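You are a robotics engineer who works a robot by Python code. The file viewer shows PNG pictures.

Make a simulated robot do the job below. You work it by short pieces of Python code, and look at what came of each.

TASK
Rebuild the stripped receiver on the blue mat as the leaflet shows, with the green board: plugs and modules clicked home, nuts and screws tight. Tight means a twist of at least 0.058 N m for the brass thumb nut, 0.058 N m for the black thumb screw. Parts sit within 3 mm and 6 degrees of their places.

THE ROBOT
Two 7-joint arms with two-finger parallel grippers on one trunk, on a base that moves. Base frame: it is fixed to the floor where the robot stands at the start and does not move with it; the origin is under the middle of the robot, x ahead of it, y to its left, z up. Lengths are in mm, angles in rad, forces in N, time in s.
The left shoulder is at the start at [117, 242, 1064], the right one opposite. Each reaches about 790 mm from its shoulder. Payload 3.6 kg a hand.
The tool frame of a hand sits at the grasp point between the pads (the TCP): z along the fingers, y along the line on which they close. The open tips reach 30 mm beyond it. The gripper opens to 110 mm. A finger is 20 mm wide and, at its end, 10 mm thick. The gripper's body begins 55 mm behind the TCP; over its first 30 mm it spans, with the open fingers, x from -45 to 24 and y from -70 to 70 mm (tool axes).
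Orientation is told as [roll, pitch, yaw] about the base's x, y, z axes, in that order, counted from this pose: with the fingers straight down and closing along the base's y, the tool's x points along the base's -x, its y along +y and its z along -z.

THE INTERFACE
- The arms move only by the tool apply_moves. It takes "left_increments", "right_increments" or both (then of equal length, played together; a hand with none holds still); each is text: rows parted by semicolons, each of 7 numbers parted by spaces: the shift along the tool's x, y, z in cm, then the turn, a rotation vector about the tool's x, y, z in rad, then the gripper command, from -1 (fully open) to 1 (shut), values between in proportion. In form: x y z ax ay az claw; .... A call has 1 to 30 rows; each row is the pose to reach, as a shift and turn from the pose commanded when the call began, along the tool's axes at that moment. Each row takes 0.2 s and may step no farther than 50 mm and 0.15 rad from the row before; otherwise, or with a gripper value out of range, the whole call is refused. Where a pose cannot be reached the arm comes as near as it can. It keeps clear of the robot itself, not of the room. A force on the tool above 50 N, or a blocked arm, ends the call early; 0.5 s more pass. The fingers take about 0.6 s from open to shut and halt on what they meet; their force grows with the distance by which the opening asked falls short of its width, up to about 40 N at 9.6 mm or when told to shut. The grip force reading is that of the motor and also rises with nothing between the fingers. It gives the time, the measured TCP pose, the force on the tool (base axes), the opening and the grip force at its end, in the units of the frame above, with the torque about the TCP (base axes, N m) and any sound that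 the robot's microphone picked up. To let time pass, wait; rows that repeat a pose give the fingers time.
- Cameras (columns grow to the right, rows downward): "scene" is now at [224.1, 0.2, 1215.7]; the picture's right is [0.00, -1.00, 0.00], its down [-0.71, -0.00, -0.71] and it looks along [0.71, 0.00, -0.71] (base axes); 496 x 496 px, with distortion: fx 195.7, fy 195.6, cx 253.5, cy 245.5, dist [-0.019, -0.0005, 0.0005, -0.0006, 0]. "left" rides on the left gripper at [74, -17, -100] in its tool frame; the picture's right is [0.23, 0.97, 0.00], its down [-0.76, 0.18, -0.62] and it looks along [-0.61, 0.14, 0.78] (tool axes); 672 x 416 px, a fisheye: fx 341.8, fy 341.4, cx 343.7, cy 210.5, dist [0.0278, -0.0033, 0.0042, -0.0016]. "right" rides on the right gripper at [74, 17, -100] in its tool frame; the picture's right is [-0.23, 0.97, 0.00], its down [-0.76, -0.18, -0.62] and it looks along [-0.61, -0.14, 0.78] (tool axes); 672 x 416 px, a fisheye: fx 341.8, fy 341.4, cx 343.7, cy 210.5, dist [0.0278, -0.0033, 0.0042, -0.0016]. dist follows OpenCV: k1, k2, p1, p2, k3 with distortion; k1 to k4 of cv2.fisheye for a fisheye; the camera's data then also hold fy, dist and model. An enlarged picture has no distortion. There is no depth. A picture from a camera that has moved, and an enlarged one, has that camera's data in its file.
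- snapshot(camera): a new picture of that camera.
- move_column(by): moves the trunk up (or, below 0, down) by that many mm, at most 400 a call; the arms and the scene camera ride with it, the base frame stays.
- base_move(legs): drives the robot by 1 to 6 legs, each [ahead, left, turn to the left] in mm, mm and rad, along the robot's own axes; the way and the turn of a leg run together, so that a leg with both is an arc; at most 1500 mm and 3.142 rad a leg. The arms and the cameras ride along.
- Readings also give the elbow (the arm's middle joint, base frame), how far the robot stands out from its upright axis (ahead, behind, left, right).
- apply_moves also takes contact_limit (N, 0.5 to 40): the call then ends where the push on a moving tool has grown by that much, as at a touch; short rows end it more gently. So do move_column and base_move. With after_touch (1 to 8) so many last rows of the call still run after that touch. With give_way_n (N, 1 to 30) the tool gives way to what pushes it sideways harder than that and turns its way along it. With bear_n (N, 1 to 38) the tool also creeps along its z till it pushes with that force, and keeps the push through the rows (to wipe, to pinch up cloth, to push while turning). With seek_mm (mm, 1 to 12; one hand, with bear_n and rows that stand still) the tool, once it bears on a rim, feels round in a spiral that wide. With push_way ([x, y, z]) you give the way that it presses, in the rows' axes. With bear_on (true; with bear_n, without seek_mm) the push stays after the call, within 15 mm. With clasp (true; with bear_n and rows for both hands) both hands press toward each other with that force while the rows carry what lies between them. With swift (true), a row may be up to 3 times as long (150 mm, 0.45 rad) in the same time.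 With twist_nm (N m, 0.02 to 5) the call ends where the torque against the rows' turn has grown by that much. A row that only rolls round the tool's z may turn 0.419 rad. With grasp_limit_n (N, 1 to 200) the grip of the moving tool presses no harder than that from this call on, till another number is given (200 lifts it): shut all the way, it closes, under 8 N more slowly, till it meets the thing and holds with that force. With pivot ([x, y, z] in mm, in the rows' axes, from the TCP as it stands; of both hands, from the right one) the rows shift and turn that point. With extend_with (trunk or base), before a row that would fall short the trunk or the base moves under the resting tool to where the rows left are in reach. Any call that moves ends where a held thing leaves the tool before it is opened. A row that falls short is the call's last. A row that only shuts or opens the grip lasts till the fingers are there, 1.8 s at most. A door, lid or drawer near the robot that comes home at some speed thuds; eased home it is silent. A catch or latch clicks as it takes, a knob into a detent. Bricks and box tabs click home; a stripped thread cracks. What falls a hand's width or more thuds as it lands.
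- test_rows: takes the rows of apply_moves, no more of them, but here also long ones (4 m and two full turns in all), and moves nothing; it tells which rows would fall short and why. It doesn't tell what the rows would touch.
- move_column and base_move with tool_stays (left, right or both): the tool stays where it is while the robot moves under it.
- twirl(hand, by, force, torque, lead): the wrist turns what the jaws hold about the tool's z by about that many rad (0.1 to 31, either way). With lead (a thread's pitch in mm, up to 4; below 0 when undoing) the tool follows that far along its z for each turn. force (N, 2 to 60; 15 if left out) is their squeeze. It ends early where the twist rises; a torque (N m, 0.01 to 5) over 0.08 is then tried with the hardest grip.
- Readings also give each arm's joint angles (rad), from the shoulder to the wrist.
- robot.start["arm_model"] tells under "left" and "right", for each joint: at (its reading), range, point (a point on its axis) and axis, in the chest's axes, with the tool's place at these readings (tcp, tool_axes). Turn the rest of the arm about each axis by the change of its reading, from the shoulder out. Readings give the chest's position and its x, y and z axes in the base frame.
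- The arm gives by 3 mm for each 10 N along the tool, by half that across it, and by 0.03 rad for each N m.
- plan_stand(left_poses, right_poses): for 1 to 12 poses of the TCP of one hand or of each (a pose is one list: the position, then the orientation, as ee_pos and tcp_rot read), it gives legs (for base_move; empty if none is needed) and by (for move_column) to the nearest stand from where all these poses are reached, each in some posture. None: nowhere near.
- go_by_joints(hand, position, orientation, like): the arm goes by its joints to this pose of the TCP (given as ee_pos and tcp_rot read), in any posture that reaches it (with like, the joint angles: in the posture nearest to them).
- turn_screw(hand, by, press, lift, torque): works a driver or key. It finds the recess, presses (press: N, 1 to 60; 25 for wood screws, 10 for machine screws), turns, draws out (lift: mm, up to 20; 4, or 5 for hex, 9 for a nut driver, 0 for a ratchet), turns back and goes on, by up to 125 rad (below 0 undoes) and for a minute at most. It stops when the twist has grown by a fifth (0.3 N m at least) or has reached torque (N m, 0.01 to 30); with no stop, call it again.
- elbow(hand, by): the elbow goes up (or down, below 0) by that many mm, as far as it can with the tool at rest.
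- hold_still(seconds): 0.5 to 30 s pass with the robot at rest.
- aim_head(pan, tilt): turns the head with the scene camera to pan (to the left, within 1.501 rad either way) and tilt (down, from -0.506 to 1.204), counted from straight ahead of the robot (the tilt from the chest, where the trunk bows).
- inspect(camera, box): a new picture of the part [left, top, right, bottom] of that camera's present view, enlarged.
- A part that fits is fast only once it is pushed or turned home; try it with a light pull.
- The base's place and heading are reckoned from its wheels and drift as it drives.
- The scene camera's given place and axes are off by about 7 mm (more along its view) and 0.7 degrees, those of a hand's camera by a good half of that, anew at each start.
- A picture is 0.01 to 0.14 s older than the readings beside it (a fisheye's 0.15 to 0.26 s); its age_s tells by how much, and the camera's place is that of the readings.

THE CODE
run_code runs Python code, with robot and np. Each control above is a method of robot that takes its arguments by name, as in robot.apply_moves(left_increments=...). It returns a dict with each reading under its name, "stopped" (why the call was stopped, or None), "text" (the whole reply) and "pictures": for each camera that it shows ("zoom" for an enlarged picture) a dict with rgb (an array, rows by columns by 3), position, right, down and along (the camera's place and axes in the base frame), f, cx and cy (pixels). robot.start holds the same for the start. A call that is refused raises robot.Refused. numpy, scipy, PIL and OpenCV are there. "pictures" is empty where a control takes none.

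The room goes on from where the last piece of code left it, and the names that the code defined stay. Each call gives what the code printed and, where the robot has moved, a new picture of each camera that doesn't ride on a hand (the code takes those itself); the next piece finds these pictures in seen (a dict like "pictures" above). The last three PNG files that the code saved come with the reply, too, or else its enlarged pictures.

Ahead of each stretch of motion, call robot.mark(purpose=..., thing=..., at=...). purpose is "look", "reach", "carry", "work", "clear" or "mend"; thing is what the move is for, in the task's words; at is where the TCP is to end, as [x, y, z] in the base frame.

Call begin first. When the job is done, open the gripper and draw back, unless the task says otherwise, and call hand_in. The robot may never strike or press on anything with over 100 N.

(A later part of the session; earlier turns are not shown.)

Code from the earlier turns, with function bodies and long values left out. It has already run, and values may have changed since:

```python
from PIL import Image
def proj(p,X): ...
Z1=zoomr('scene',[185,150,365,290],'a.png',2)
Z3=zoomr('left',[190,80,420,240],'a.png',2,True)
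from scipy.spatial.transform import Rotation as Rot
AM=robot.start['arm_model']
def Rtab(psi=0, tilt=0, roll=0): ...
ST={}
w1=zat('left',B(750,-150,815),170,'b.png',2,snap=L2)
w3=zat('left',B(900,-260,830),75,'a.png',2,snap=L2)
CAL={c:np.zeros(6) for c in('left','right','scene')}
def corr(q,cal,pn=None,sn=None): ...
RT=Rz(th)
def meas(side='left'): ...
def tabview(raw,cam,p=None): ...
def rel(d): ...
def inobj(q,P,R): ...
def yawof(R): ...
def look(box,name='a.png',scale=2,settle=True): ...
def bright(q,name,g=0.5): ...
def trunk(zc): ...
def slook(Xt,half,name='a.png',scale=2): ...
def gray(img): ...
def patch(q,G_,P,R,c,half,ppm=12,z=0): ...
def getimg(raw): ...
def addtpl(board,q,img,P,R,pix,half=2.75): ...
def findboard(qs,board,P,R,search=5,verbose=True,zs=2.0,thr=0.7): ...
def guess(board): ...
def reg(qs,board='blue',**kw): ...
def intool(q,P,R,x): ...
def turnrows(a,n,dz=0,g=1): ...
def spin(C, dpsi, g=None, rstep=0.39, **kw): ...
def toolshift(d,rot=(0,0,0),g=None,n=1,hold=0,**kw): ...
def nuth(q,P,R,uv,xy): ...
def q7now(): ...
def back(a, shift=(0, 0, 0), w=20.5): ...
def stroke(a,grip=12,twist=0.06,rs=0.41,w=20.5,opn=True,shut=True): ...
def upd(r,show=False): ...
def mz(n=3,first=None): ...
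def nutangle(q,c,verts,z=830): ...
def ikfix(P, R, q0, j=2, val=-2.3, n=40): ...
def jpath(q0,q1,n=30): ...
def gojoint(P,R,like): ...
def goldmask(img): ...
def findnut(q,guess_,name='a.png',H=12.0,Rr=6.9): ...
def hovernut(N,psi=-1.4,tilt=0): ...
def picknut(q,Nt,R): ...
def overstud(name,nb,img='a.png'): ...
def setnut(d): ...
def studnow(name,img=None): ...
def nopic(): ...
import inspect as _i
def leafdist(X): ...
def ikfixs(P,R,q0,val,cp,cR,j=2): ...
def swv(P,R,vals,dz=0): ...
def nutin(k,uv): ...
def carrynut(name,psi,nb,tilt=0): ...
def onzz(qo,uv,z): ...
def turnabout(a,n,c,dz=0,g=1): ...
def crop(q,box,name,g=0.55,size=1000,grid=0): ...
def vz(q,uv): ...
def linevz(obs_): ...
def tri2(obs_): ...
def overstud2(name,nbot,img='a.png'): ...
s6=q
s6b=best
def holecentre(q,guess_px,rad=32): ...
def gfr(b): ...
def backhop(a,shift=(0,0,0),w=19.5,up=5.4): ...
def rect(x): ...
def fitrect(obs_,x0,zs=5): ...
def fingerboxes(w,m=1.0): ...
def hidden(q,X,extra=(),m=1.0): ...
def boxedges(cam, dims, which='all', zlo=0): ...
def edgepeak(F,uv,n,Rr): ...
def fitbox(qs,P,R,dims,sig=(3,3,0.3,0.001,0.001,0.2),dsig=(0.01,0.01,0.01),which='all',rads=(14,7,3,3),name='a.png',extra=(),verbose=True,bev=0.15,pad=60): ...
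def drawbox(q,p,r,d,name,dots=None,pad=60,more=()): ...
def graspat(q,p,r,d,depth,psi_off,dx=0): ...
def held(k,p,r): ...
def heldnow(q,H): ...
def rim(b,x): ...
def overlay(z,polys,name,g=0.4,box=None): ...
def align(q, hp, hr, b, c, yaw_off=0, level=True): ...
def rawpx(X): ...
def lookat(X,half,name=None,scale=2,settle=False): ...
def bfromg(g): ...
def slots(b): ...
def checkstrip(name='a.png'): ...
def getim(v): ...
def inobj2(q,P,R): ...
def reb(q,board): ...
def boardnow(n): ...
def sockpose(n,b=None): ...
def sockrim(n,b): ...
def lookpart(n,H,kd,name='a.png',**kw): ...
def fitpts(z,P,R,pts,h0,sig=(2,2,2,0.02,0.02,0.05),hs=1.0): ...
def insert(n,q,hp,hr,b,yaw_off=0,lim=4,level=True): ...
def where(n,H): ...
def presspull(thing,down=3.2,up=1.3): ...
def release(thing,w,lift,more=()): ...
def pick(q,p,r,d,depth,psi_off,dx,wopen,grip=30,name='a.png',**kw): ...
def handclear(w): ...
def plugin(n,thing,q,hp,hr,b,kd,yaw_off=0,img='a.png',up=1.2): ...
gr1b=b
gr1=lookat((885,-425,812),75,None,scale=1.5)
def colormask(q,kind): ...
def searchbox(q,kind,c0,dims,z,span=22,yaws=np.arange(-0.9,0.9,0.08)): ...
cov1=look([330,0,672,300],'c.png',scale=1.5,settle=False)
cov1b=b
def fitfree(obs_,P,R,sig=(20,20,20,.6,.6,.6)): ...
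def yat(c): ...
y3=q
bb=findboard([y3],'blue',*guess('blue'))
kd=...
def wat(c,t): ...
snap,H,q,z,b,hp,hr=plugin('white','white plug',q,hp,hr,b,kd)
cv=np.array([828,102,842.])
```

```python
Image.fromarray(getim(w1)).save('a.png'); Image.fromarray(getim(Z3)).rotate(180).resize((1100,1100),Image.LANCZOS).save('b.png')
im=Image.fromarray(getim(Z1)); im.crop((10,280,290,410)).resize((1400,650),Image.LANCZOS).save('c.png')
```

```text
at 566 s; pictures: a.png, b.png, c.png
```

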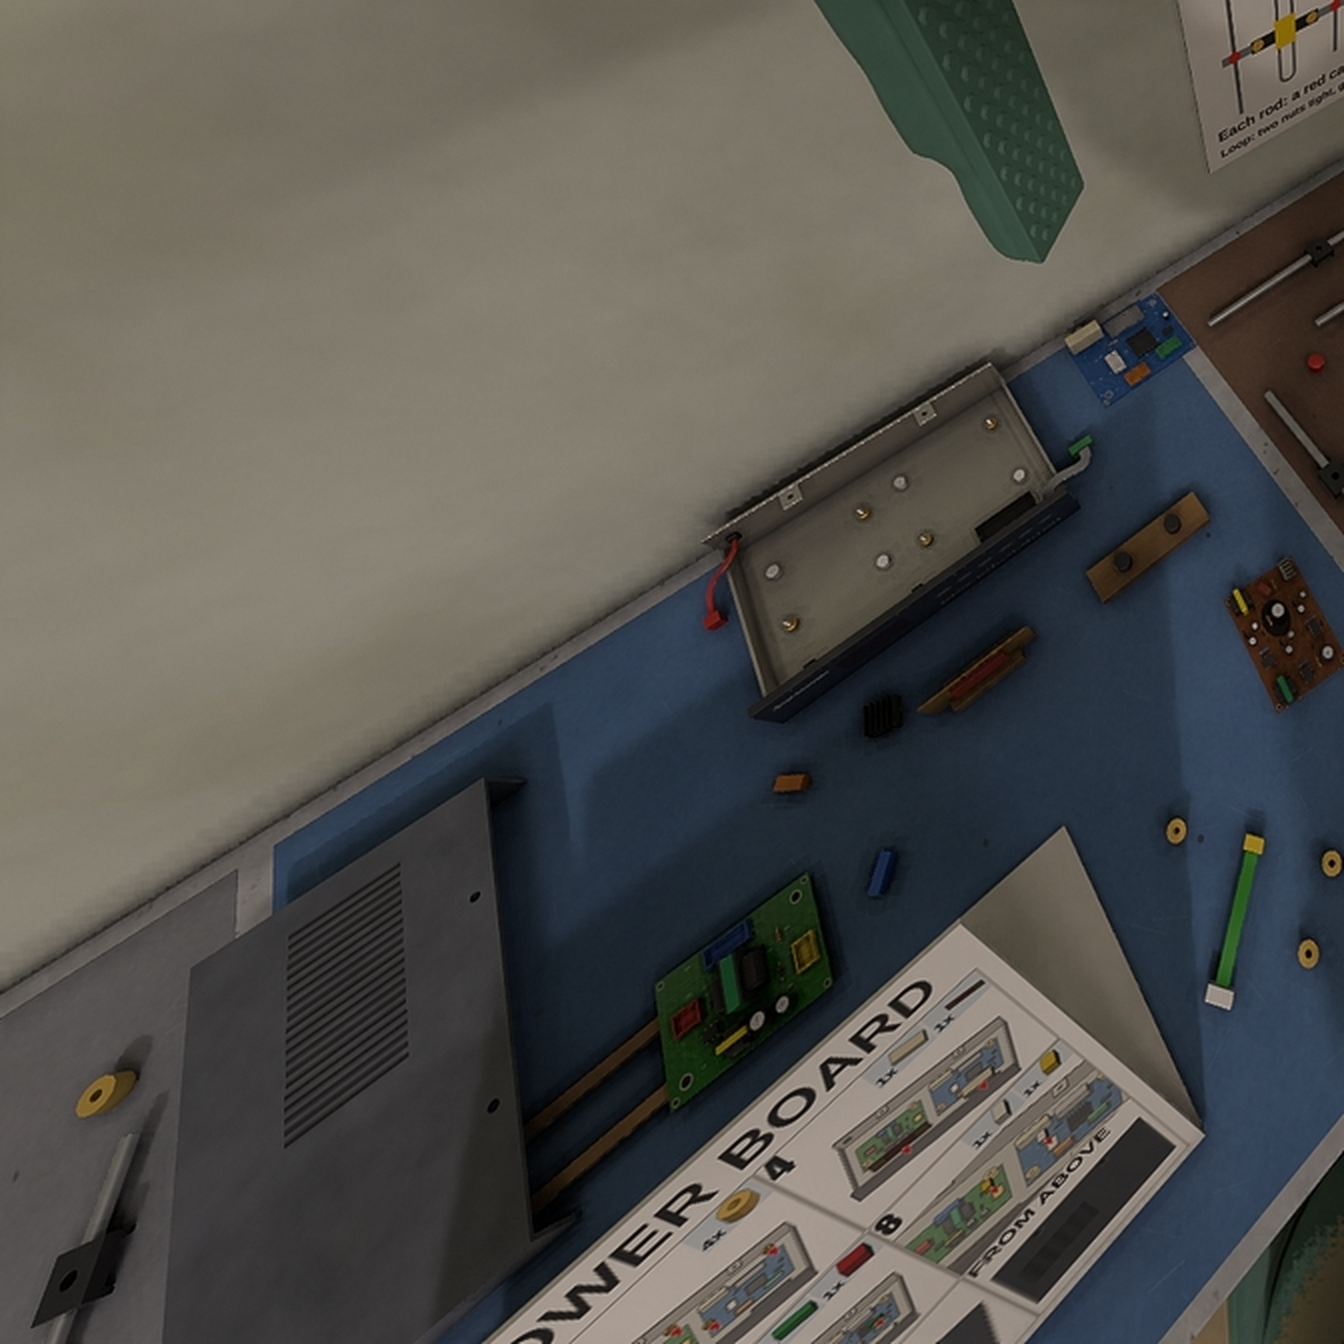

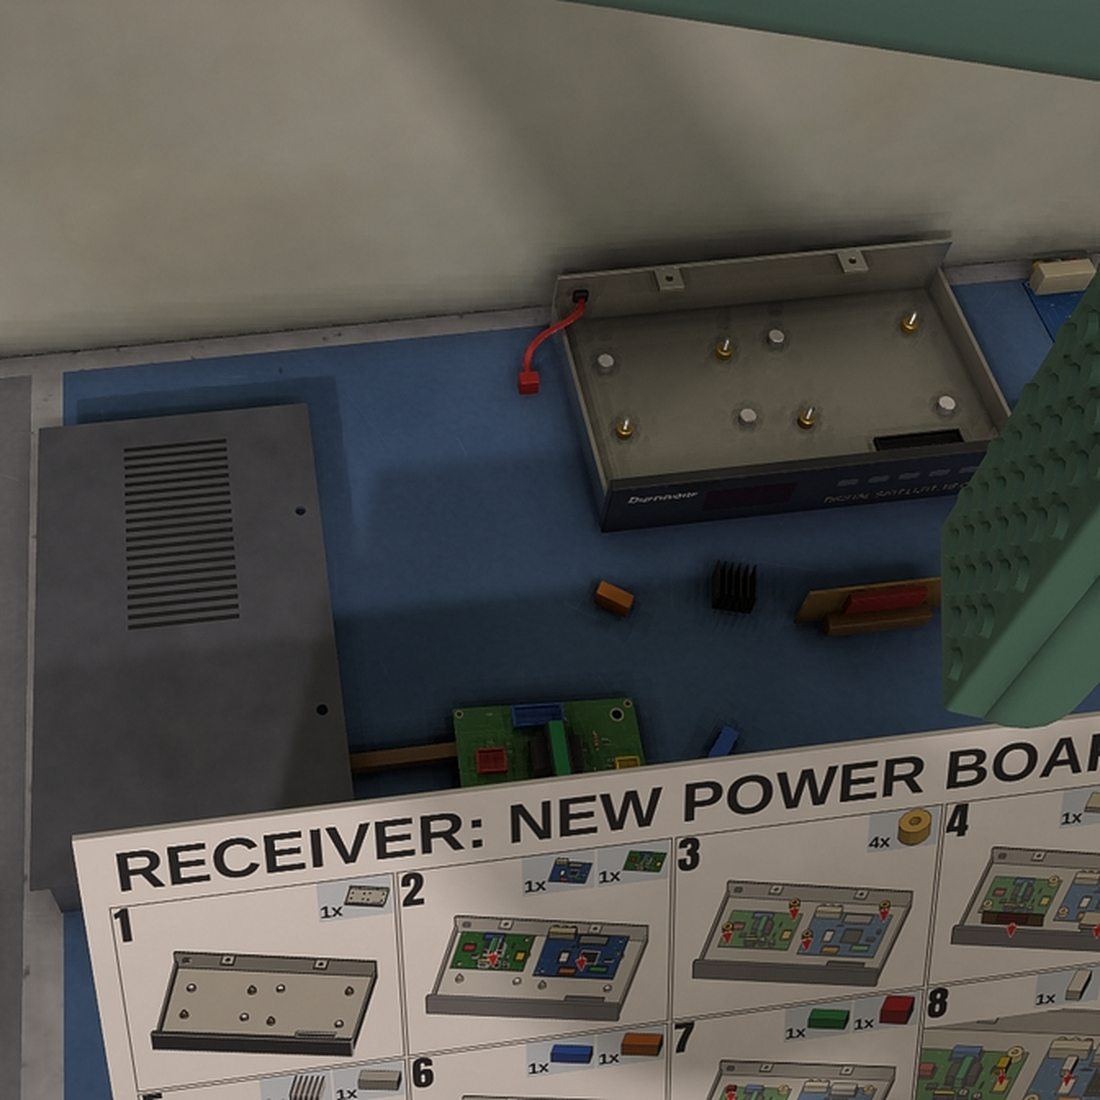

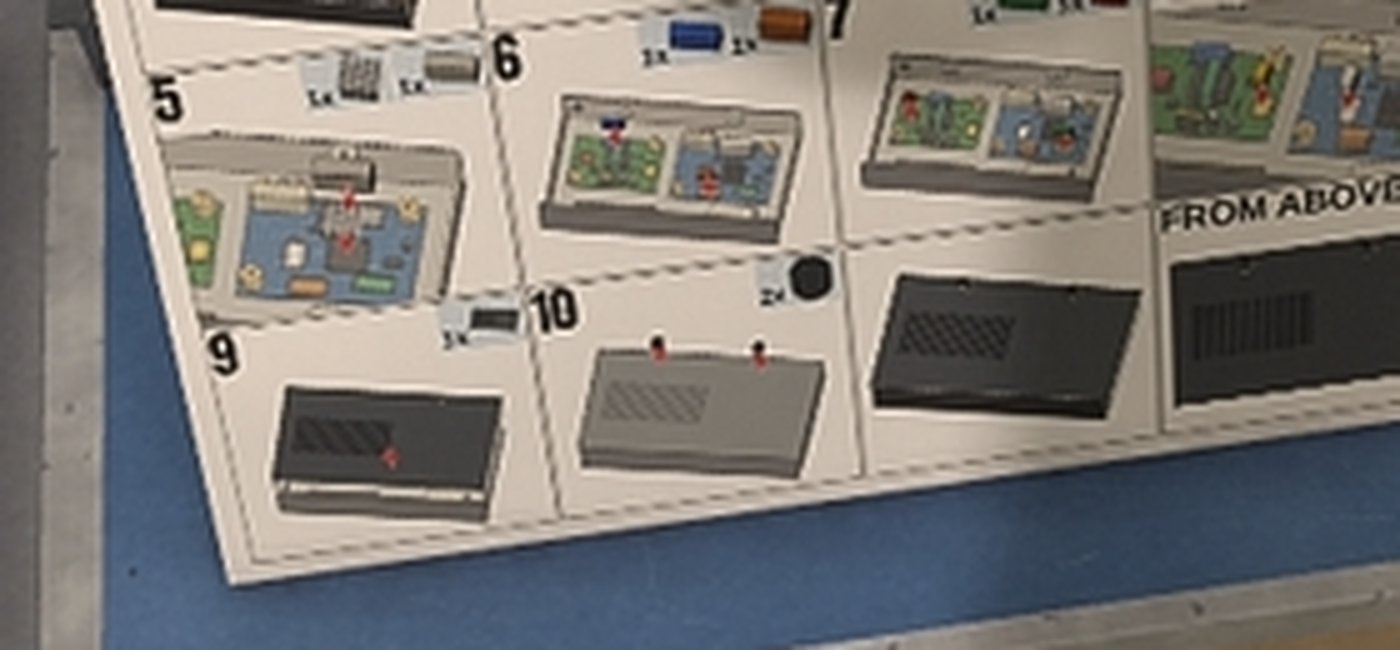

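```python
def tv(v):
    o=dict(v); o['position']=RT.T@np.array(v['position'],float)
    for k_ in('right','down','along'): o[k_]=RT.T@np.array(v[k_],float)
    return o
W1v=tv(w1); Z3v=tv(Z3); z3=lambda x,y:np.array([671-x*672/1100,671-y*672/1100])
print('cover corners (two views)')
for nm,a,c in (('far right top',(485,778),(307,404)),('far left top',(191,968),(40,429)),('hole far',(475,897),(300,511)),('hole near',(493,1106),(322,710))):
    print(nm,tri2([(W1v,np.array(a,float)),(Z3v,z3(*c))]))
print('near left top',onzz(Z3v,z3(31,889),842),'near left foot',onzz(Z3v,z3(64,912),800.7),'near right top',onzz(W1v,np.array([531,1238.]),842),'near right foot',onzz(W1v,np.array([580,1213.]),800.7),'far right foot',onzz(W1v,np.array([526,782.]),800.7))
print('cov1: far foot',onzz(cov1,np.array([423,263.]),800.7+(cov1b[0][2]-815.8)),'far top',[onzz(cov1,np.array([328,170.]),z).round(1) for z in(840,843,846)])
print('original tab holes',tri2([(W1v,np.array([790,497.])),(Z3v,z3(668,278))]),tri2([(W1v,np.array([925,413.])),(Z3v,z3(852,261))]))
print('neighbour nut',onzz(W1v,np.array([97,1097.]),820),'rod end',onzz(W1v,np.array([130,1137.]),815),'clamp',onzz(W1v,np.array([70,1280.]),830),onzz(W1v,np.array([133,1228.]),801))
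# chassis outline in the blue frame
G1=inobj(gr1,*gr1b); C1=inobj(cov1,*bfromg(cov1b)); S6=inobj(s6,*s6b); Y3=inobj(y3,*bb)
print('panel right end top',onzz(G1,np.array([688,932.]),37.2),onzz(G1,np.array([652,800.]),37.2),'right wall outer',onzz(G1,np.array([367,523.]),9.4),onzz(G1,np.array([285,0.]),9.4))
print('panel left end top',tri2([(C1,np.array([577,824.])),(S6,np.array([1171,897.]))]),tri2([(C1,np.array([610,757.])),(S6,np.array([1103,880.]))]))
bright(cov1,'a.png',0.5)
```

```text
cover corners (two views)
far right top (array([954.72,  26.12, 839.31]), [0.24, 0.24])
far left top (array([955.01, 184.97, 841.19]), [0.94, 0.94])
hole far (array([881.19,  37.6 , 840.29]), [0.4, 0.4])
hole near (array([761.3 ,  37.93, 841.13]), [0.42, 0.42])
near left top [687.53 185.92 842.  ] near left foot [687.89 176.33 800.7 ] near right top [689.15  26.21 842.  ] near right foot [689.13  28.39 800.7 ] far right foot [953.39  26.68 800.7 ]
cov1: far foot [956.    22.   801.97] far top [array([959.4,  26.3, 840. ]), array([956.8,  20.4, 843. ]), array([954.2,  14.6, 846. ])]
original tab holes (array([1016.52, -210.22,  849.72]), [0.12, 0.12]) (array([1017.34, -331.24,  848.75]), [0.03, 0.03])
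neighbour nut [927.47 245.64 820.  ] rod end [894.44 232.12 815.  ] clamp [837.04 239.31 830.  ] [850.86 239.25 801.  ]
panel right end top [-91.51 -73.42  37.2 ] [-84.78 -73.29  37.2 ] right wall outer [-61.26 -73.33   9.4 ] [ -2.53 -73.67   9.4 ]
panel left end top (array([-92.05, 188.6 ,  34.04]), [0.13, 0.13]) (array([-84.69, 188.72,  33.7 ]), [0.0, 0.0])
at 566 s; pictures: a.png
```

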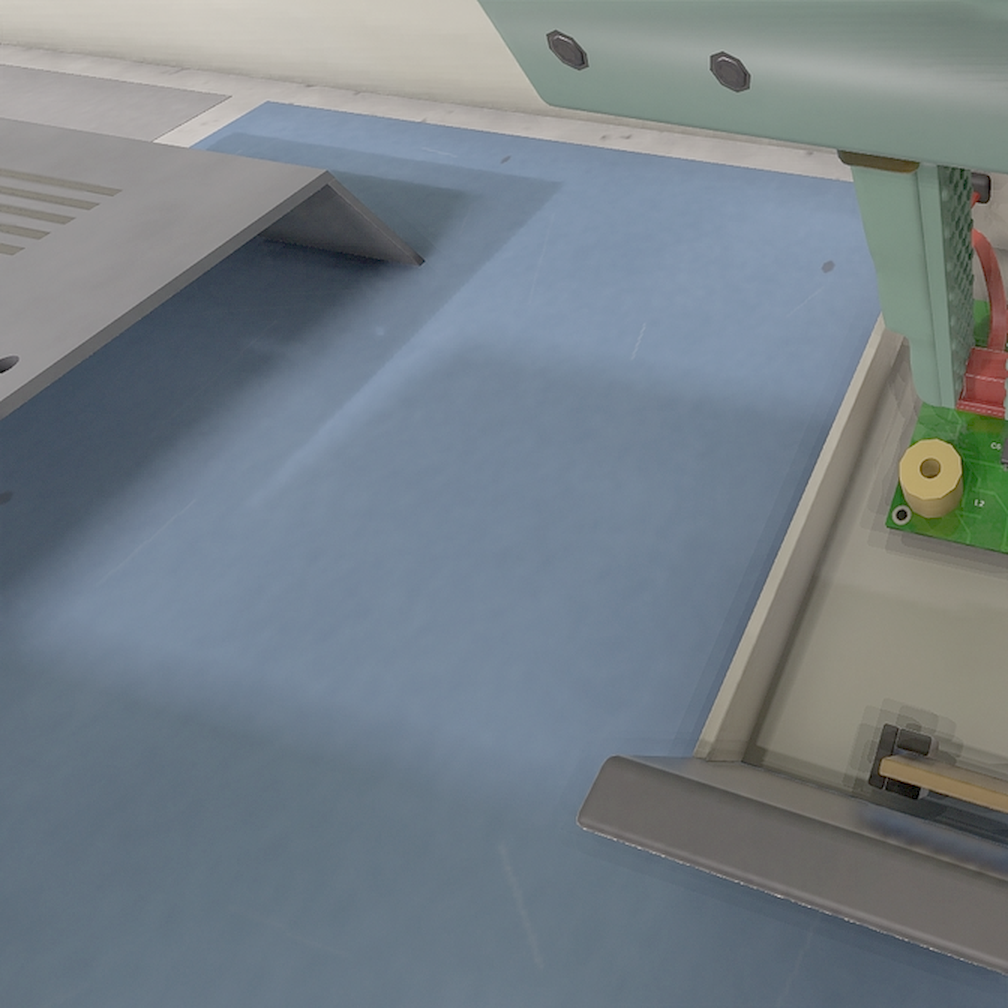

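```python
import inspect as _i
s=robot.snapshot(camera='scene'); p=s['pictures']['scene']; Image.fromarray(p['rgb']).resize((992,992),Image.LANCZOS).save('s.png')
print({k:v for k,v in p.items() if k!='rgb'})
print(ST['left_joint angles'],ST['right_joint angles'],ST['robot x, y, heading'],ST['stands out'],ST['trunk travel left (down, up)'])
print(meas('right'))
print(AM['left'])
```

```text
{'position': array([ 434.4, -226.4, 1417.5]), 'right': array([-0.1 , -0.99,  0.  ]), 'down': array([-0.75,  0.08, -0.66]), 'along': array([ 0.66, -0.07, -0.75]), 'f': 195.7, 'cx': 253.5, 'cy': 245.5, 'fy': 195.6, 'dist': array([-0.02, -0.  ,  0.  , -0.  ,  0.  ]), 'model': 'radial', 'age_s': 0.029}
[1.395, 1.527, -2.119, 1.365, 2.014, -0.897, 2.74] [2.335, 0.415, -1.702, 1.635, -1.644, 2.079, -2.632] [319.1, -179.2, -0.852] [460.0, 311.0, 691.0, 405.0] [-384.0, 379.0]
(array([ 306.12, -684.57, 1314.  ]), array([[-0.36,  0.93, -0.  ],
       [ 0.93,  0.36,  0.  ],
       [ 0.  , -0.  , -1.  ]]))
{'at': [2.43788, 0.84317, -1.67325, 1.85459, 2.84524, -2.23437, 1.84202], 'range': [[-1.15192, 2.96706], [-0.40143, 2.56563], [-2.56563, 2.56563], [0.03491, 2.51327], [-2.86234, 2.86234], [-2.86234, 2.86234], [-3.00197, 3.00197]], 'point': [[19.3, 173.6, 0.1], [19.3, 241.6, 0.1], [59.5, 311.5, 47.6], [169.7, 455.3, 173.1], [224.6, 393.0, 222.5], [306.0, 227.7, 288.8], [321.0, 227.7, 235.9]], 'axis': [[0.0, -1.0, -0.0001], [-0.7629, -0.0001, 0.6465], [-0.43, -0.7467, -0.5075], [0.7095, 0.0681, -0.7014], [-0.4156, 0.8442, -0.3384], [-0.9394, 0.2314, 0.253], [-0.2733, 0.0003, 0.9619]], 'slides': [False, False, False, False, False, False, False], 'tcp': [357.9, 227.6, 106.0], 'tool_axes': [[-0.9619, -0.0009, -0.2733], [-0.0008, 1.0, -0.0005], [0.2733, -0.0003, -0.9619]]}
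at 566 s; pictures: s.png
```

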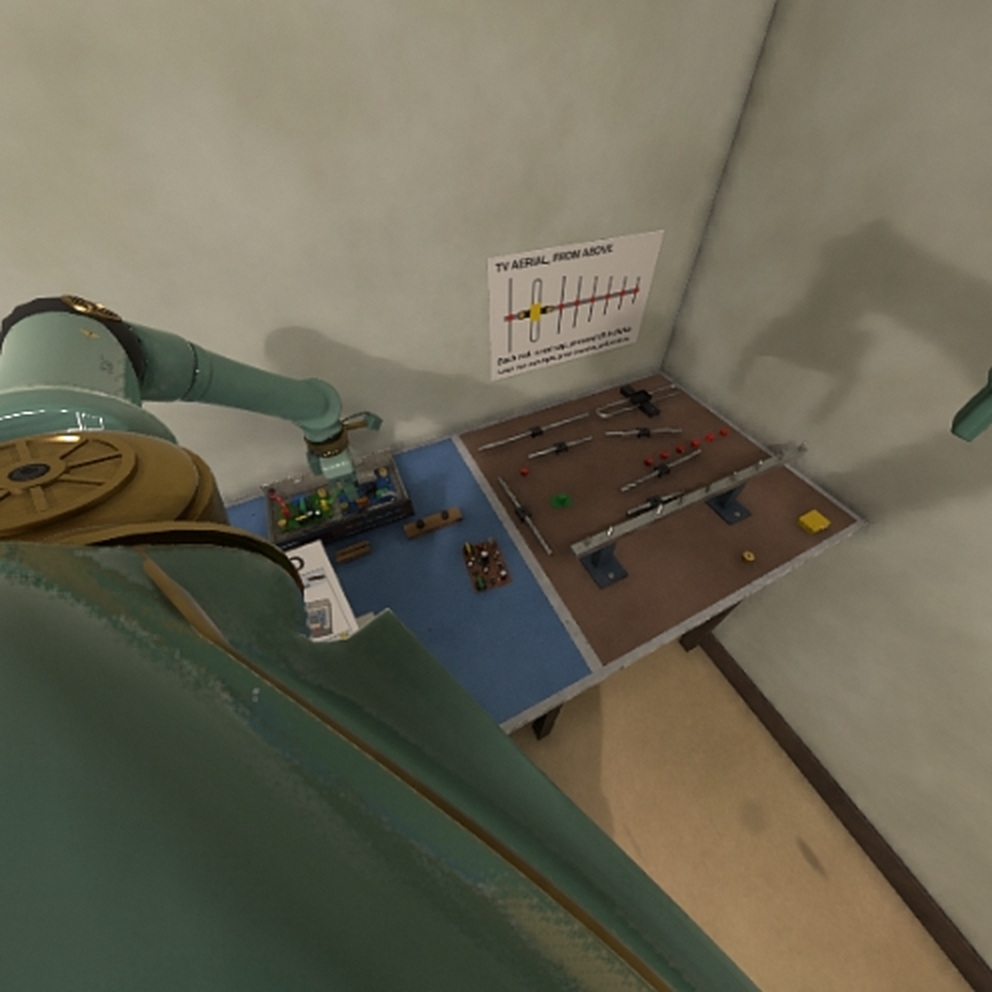

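```python
import os,glob
print(os.getcwd(), sorted(glob.glob('*.png')))
cc=np.array([821,105,840.])
for k,v in list(globals().items()):
    if isinstance(v,dict) and 'img' in v and 'position' in v and 'along' in v:
        try:
            u=proj(v,cc); h,w=v['img'].shape[:2]
            d=(cc-v['position'])@v['along']
            if -100<u[0]<w+100 and -100<u[1]<h+100 and d>0: print(k,(w,h),np.round(v['position']),u.round(0),round(v['f']))
        except Exception as e: pass
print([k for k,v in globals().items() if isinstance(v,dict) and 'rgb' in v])
```

```text
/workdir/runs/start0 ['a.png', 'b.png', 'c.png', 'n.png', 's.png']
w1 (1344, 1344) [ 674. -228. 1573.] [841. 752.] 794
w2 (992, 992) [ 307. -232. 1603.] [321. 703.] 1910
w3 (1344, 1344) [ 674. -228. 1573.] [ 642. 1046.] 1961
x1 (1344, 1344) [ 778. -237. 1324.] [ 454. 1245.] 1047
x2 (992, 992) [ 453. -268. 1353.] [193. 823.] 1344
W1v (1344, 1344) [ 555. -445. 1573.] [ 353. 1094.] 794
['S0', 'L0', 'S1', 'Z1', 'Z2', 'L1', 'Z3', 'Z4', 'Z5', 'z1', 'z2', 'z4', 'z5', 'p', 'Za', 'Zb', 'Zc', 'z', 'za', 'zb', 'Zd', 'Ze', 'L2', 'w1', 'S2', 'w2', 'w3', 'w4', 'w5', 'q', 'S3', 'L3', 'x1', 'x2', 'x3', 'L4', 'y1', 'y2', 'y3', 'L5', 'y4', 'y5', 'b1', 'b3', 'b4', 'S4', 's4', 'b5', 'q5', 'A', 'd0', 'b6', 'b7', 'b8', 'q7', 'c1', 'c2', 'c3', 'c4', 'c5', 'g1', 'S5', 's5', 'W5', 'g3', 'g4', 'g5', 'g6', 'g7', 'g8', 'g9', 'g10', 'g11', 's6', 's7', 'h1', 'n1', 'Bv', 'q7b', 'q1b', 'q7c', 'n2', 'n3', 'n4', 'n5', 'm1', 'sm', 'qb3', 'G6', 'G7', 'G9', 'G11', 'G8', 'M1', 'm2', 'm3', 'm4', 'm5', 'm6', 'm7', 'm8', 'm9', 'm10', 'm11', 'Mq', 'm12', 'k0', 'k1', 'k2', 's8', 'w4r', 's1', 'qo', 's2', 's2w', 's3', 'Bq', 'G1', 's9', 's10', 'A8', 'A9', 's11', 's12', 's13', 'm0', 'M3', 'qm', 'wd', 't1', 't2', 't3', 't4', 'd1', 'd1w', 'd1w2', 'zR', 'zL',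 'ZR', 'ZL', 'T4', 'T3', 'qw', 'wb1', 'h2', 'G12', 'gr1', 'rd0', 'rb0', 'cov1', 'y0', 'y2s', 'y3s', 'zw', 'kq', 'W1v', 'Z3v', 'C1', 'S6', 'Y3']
at 566 s; pictures: none, as the robot has not moved
```

```python
for k in ['w1','w3','x1','x2','w2','cov1','C1','W1v','Z3v','S6']:
    v=globals()[k]; print(k,[x for x in v.keys()],np.round(v['position']),np.round(v['along'],2),v.get('img',v['rgb']).shape)
def sv(v,name,g=0.6):
    im=np.asarray(v.get('img',v['rgb'])); Image.fromarray((np.clip(im/255.,0,1)**g*255).astype(np.uint8)).save(name)
sv(w1,'a.png'); sv(w3,'b.png'); sv(cov1,'c.png')
```

```text
w1 ['position', 'right', 'down', 'along', 'f', 'cx', 'cy', 'age_s', 'rgb', 'img', 'cam', 'pose'] [ 674. -228. 1573.] [ 0.59 -0.2  -0.78] (1344, 1344, 3)
w3 ['position', 'right', 'down', 'along', 'f', 'cx', 'cy', 'age_s', 'rgb', 'img', 'cam', 'pose'] [ 674. -228. 1573.] [ 0.59 -0.2  -0.78] (1344, 1344, 3)
x1 ['position', 'right', 'down', 'along', 'f', 'cx', 'cy', 'age_s', 'rgb', 'img', 'cam', 'pose'] [ 778. -237. 1324.] [ 0.59 -0.2  -0.78] (1344, 1344, 3)
x2 ['position', 'right', 'down', 'along', 'f', 'cx', 'cy', 'age_s', 'rgb', 'img', 'cam', 'pose'] [ 453. -268. 1353.] [ 0.51 -0.19 -0.84] (992, 992, 3)
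w2 ['position', 'right', 'down', 'along', 'f', 'cx', 'cy', 'age_s', 'rgb', 'img', 'cam', 'pose'] [ 307. -232. 1603.] [ 0.51 -0.19 -0.84] (992, 992, 3)
cov1 ['position', 'right', 'down', 'along', 'f', 'cx', 'cy', 'age_s', 'rgb', 'pose', 'tool', 'raw', 'img', 'meas', 'cmd', 'w'] [ 859. -201.  956.] [ 0.61  0.13 -0.78] (1008, 1008, 3)
C1 ['position', 'right', 'down', 'along', 'f', 'cx', 'cy', 'age_s', 'rgb', 'pose', 'tool', 'raw', 'img', 'meas', 'cmd', 'w'] [-74. 137. 139.] [ 0.61  0.14 -0.78] (1008, 1008, 3)
W1v ['position', 'right', 'down', 'along', 'f', 'cx', 'cy', 'age_s', 'rgb', 'img', 'cam', 'pose'] [ 555. -445. 1573.] [ 0.49 -0.39 -0.78] (1344, 1344, 3)
Z3v ['position', 'right', 'down', 'along', 'f', 'cx', 'cy', 'age_s', 'rgb'] [ 446.   62. 1573.] [ 0.62 -0.08 -0.78] (672, 672, 3)
S6 ['position', 'right', 'down', 'along', 'f', 'cx', 'cy', 'age_s', 'rgb', 'pose', 'tool', 'raw', 'img', 'meas', 'cmd', 'w'] [-42. 182. 174.] [ 0.15 -0.26 -0.96] (1344, 1344, 3)
at 566 s; pictures: a.png, b.png, c.png
```

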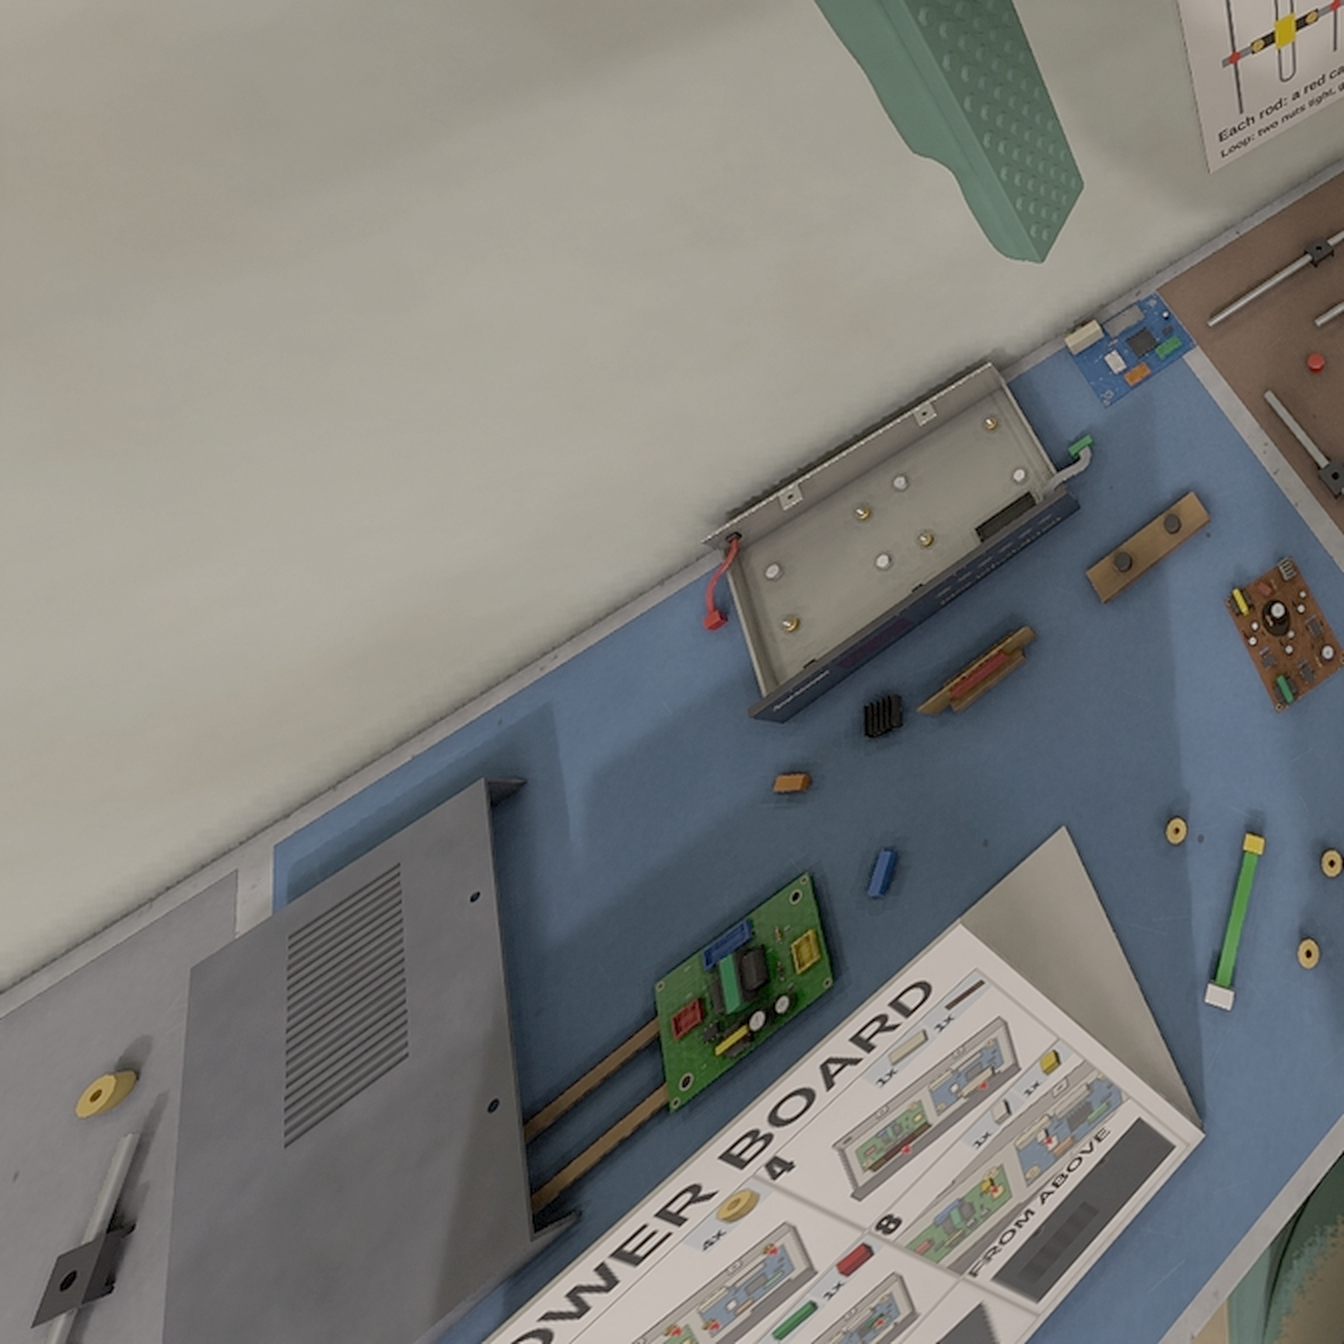

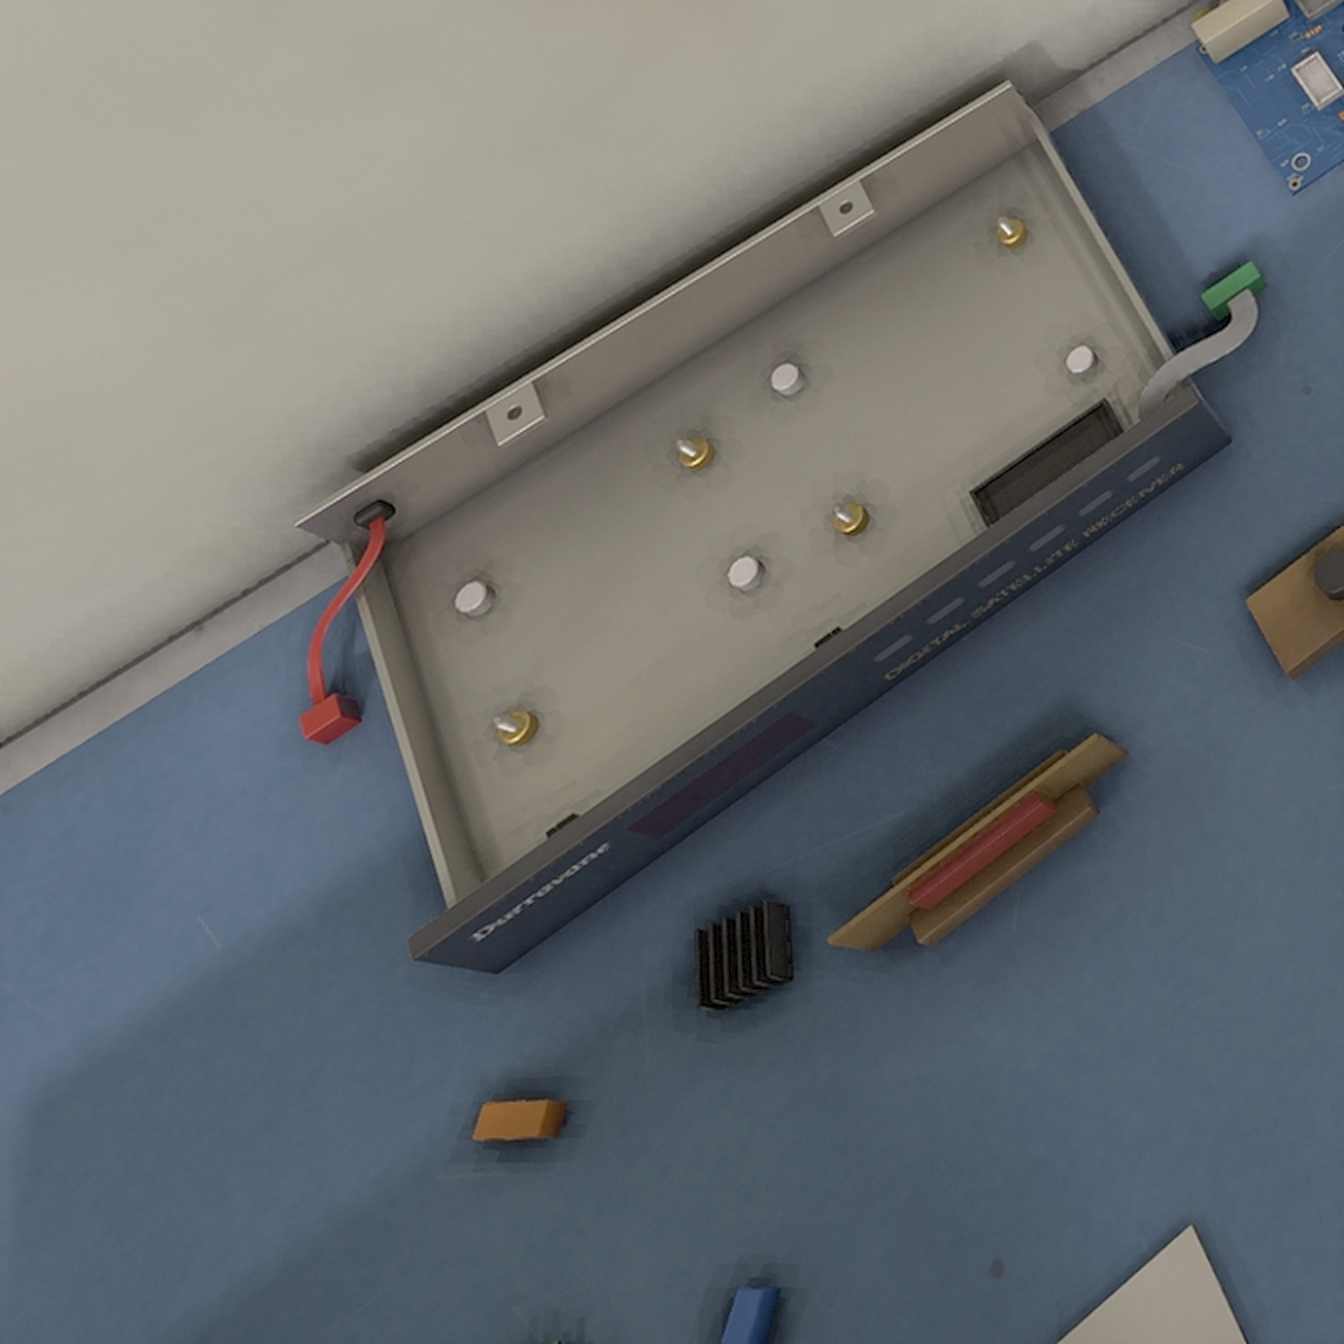

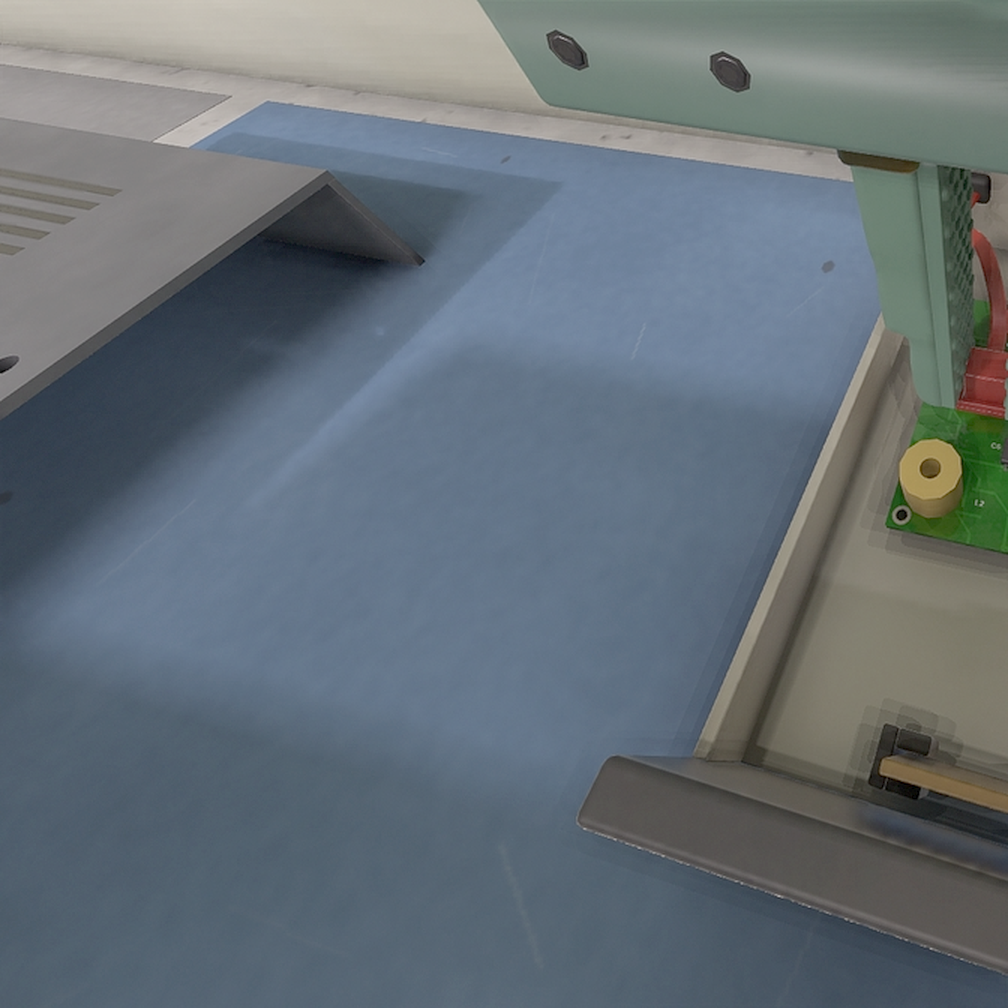

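```python
q=look([128,0,544,416],'a.png',scale=1.5,settle=False); bright(q,'a.png',0.6)
W3=tabview(w3,'left',) if False else None
try:
    w3c=corr(w3,CAL['left'],None)
except Exception as e: print('corr',e); w3c=w3
for vv in (w3,w3c):
    t=tv(vv)
    a=onzz(t,(846,208),850.5); b=onzz(t,(515,413),850.5); print('orig tab holes',a,b,np.linalg.norm(a-b))
P,R=guess('blue'); print('now',P+R@[57.6,-3.2,34.5],P+R@[58.1,117.1,34.5],P,yawof(R))
print(CAL)
```

```text
orig tab holes [1017.29 -330.66  850.5 ] [1017.26 -210.54  850.5 ] 120.1229987847081
orig tab holes [1019.86 -328.48  850.5 ] [1019.66 -208.16  850.5 ] 120.31396707640089
now [ 988.74 -342.71  850.3 ] [ 991.22 -222.44  850.3 ] [ 931.2  -338.56  815.8 ] -0.016499999999999997
{'left': array([ 0.  , -0.  ,  0.  , -1.66,  1.94, -1.52]), 'right': array([ 0.01,  0.01, -0.  ,  0.6 , -0.41, -1.57]), 'scene': array([ 0.  ,  0.  ,  0.  ,  4.08,  2.58, -5.89])}
at 566 s; pictures: a.png
```

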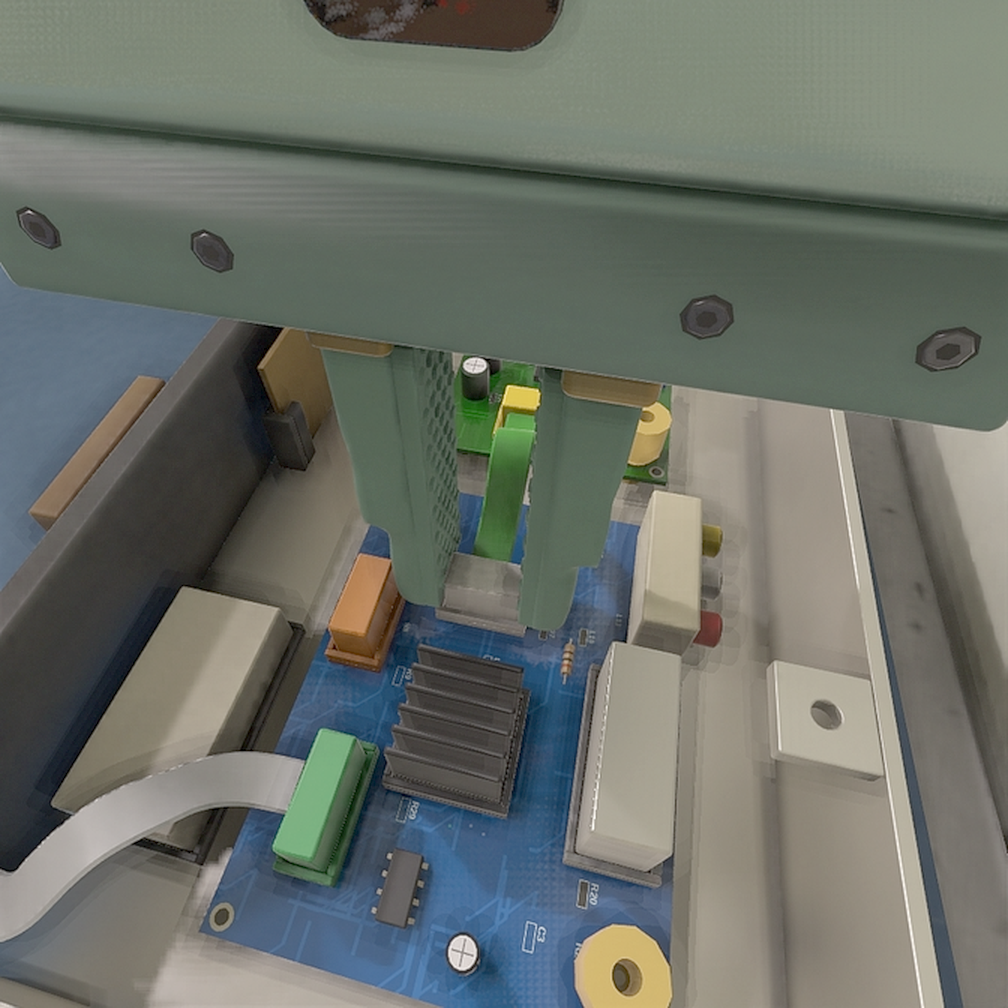

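```python
t=tv(corr(w1,CAL['left']))
print('screws then',onzz(t,(1123,561),822),onzz(t,(1172,523),822))
print('tabs then',onzz(t,(924,413),850.5),onzz(t,(790,497),850.5))
print('cover holes then',onzz(t,(475,897),840.5),onzz(t,(493,1106),840.5))
print('cover corners then',onzz(t,(485,778),840.5),onzz(t,(191,968),840.5),onzz(t,(533,1237),840.5))
print('wall line',[onzz(t,p,800.7).round(1) for p in [(100,931),(400,757),(1100,322)]])
# present: the right tab hole from this close view
print('tab hole now',onzz(q,(827,714),850.5), 'back wall top',onzz(q,(888,790),850.5),onzz(q,(838,420),850.5))
print('table edge now',onzz(q,(915,430),800.7),onzz(q,(1003,665),800.7))
s1_=slook([800,-436,822],28,'b.png',scale=1.5)
```

```text
screws then [ 799.11 -409.53  822.  ] [ 799.32 -459.36  822.  ]
tabs then [1019.34 -328.61  850.5 ] [1018.27 -208.14  850.5 ]
cover holes then [883.21  39.85 840.5 ] [763.4  40.4 840.5]
cover corners then [956.23  27.87 840.5 ] [958.13 188.55 840.5 ] [690.58  27.93 840.5 ]
wall line [array([1045.1,  274.5,  800.7]), array([1035.4,  104.1,  800.7]), array([1032. , -507.8,  800.7])]
tab hole now [ 989.43 -342.35  850.5 ] back wall top [ 997.31 -352.84  850.5 ] [1000.67 -268.9   850.5 ]
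table edge now [1054.45 -211.97  800.7 ] [1059.15 -297.33  800.7 ]
at 566 s; pictures: b.png
```

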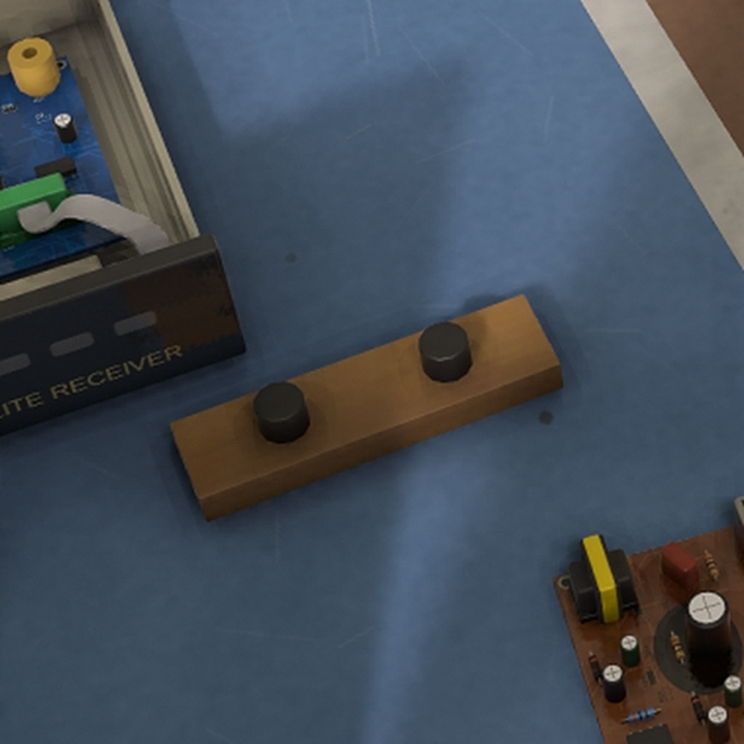

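```python
print('now screws',onzz(s1_,(281,404),822),onzz(s1_,(445,342),822))
print('now panel bottom right front',onzz(s1_,(245,350),801),' top right',onzz(s1_,(216,250),850.5))
print('now block front corners',onzz(s1_,(208,520),801),onzz(s1_,(563,385),801))
t3=tv(corr(w3,CAL['left']))
print('then panel bottom right front',onzz(t3,(1230,440),801),' top right',onzz(t3,(1199,403),850.5),'bottom left',onzz(t3,(498,972),801))
print('then block front-left corner',onzz(t3,(1293,675),801))
m=crop({'img':s1_['img']},(150,200,450,500),'b.png',g=0.5,size=900)
m3=crop({'img':w3['img']},(1100,350,1344,700),'c.png',g=0.6,size=900)
```

```text
now screws [ 799.14 -411.8   822.  ] [ 799.69 -461.94  822.  ]
now panel bottom right front [ 840.25 -410.04  801.  ]  top right [ 837.87 -409.74  850.5 ]
now block front corners [ 785.19 -381.91  801.  ] [ 785.38 -491.43  801.  ]
then panel bottom right front [ 872.57 -399.96  801.  ]  top right [ 870.5  -400.01  850.5 ] bottom left [ 871.49 -136.67  801.  ]
then block front-left corner [ 787.07 -379.95  801.  ]
b.png origin (150, 200) scale 3.0
c.png origin (1100, 350) scale 2.571
at 566 s; pictures: b.png, c.png
```

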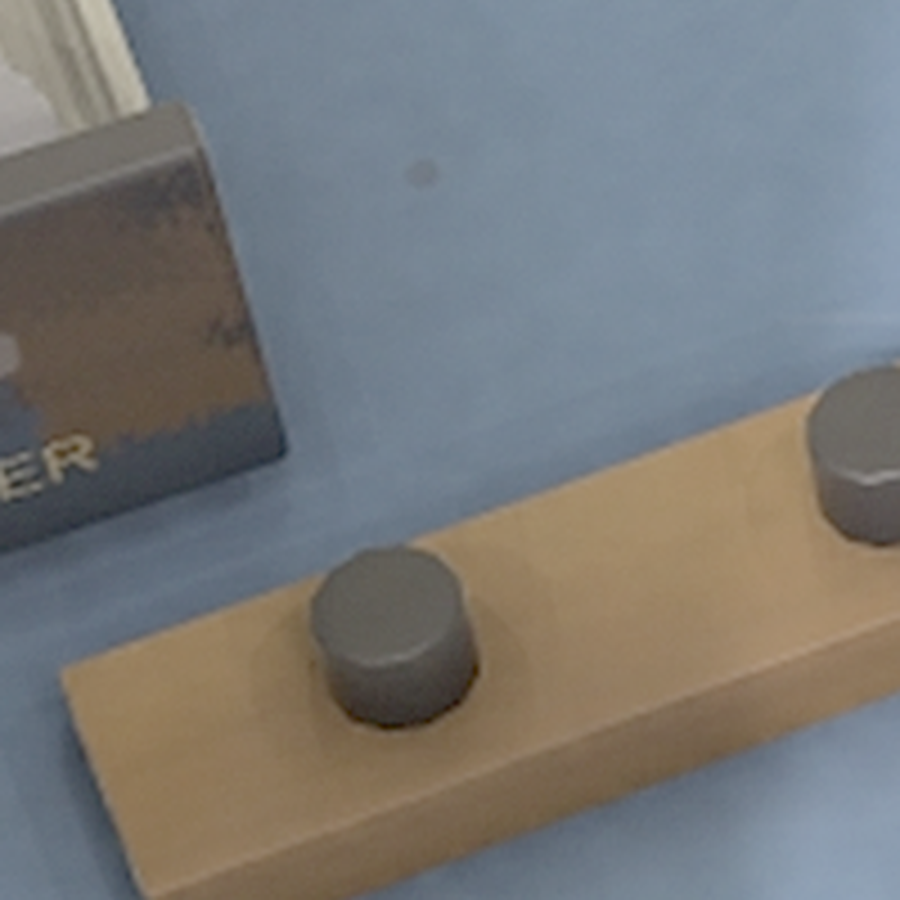

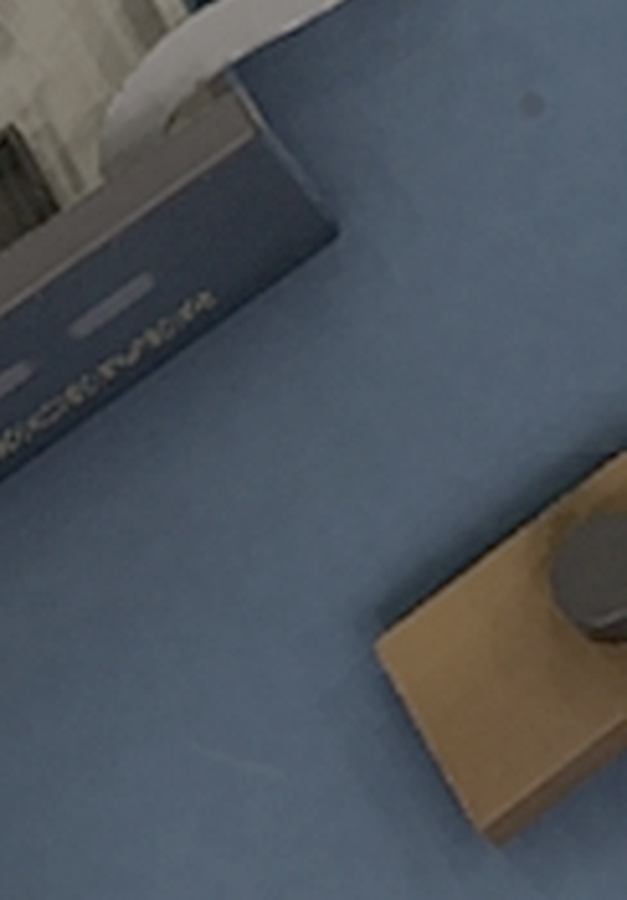

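```python
for nm,px,zs in [('strip top right end',(262,368),(836,842,848)),('slot top',(285,408),(820,826)),('cream top left-front',(187,589),(822,828,834)),('panel top inner',(250,335),(850.5,)),('panel top inner2',(0,690),(850.5,)),('panel top outer',(222,325),(850.5,)),('panel top outer2',(0,598),(850.5,))]:
    print(nm,[onzz(q,px,z).round(1).tolist() for z in zs])
print('spot then',onzz(t3,m3(532,103),801),'now',onzz(s1_,m(422,173),801))
q2=look([0,0,260,260],'b.png',scale=1.4,settle=False); bright(q2,'b.png',0.6)
q3=look([400,60,672,330],'c.png',scale=1.4,settle=False); bright(q3,'c.png',0.5)
```

```text
strip top right end [[847.9, -264.8, 836.0], [852.5, -271.0, 842.0], [857.0, -277.2, 848.0]]
slot top [[850.6, -264.3, 820.0], [854.5, -269.8, 826.0]]
cream top left-front [[853.4, -330.4, 822.0], [857.2, -333.0, 828.0], [861.1, -335.6, 834.0]]
panel top inner [[850.1, -267.9, 850.5]]
panel top inner2 [[849.5, -367.9, 850.5]]
panel top outer [[840.7, -265.5, 850.5]]
panel top outer2 [[837.5, -352.1, 850.5]]
spot then [ 870.91 -431.57  801.  ] now [ 869.42 -433.76  801.  ]
at 566 s; pictures: b.png, c.png
```

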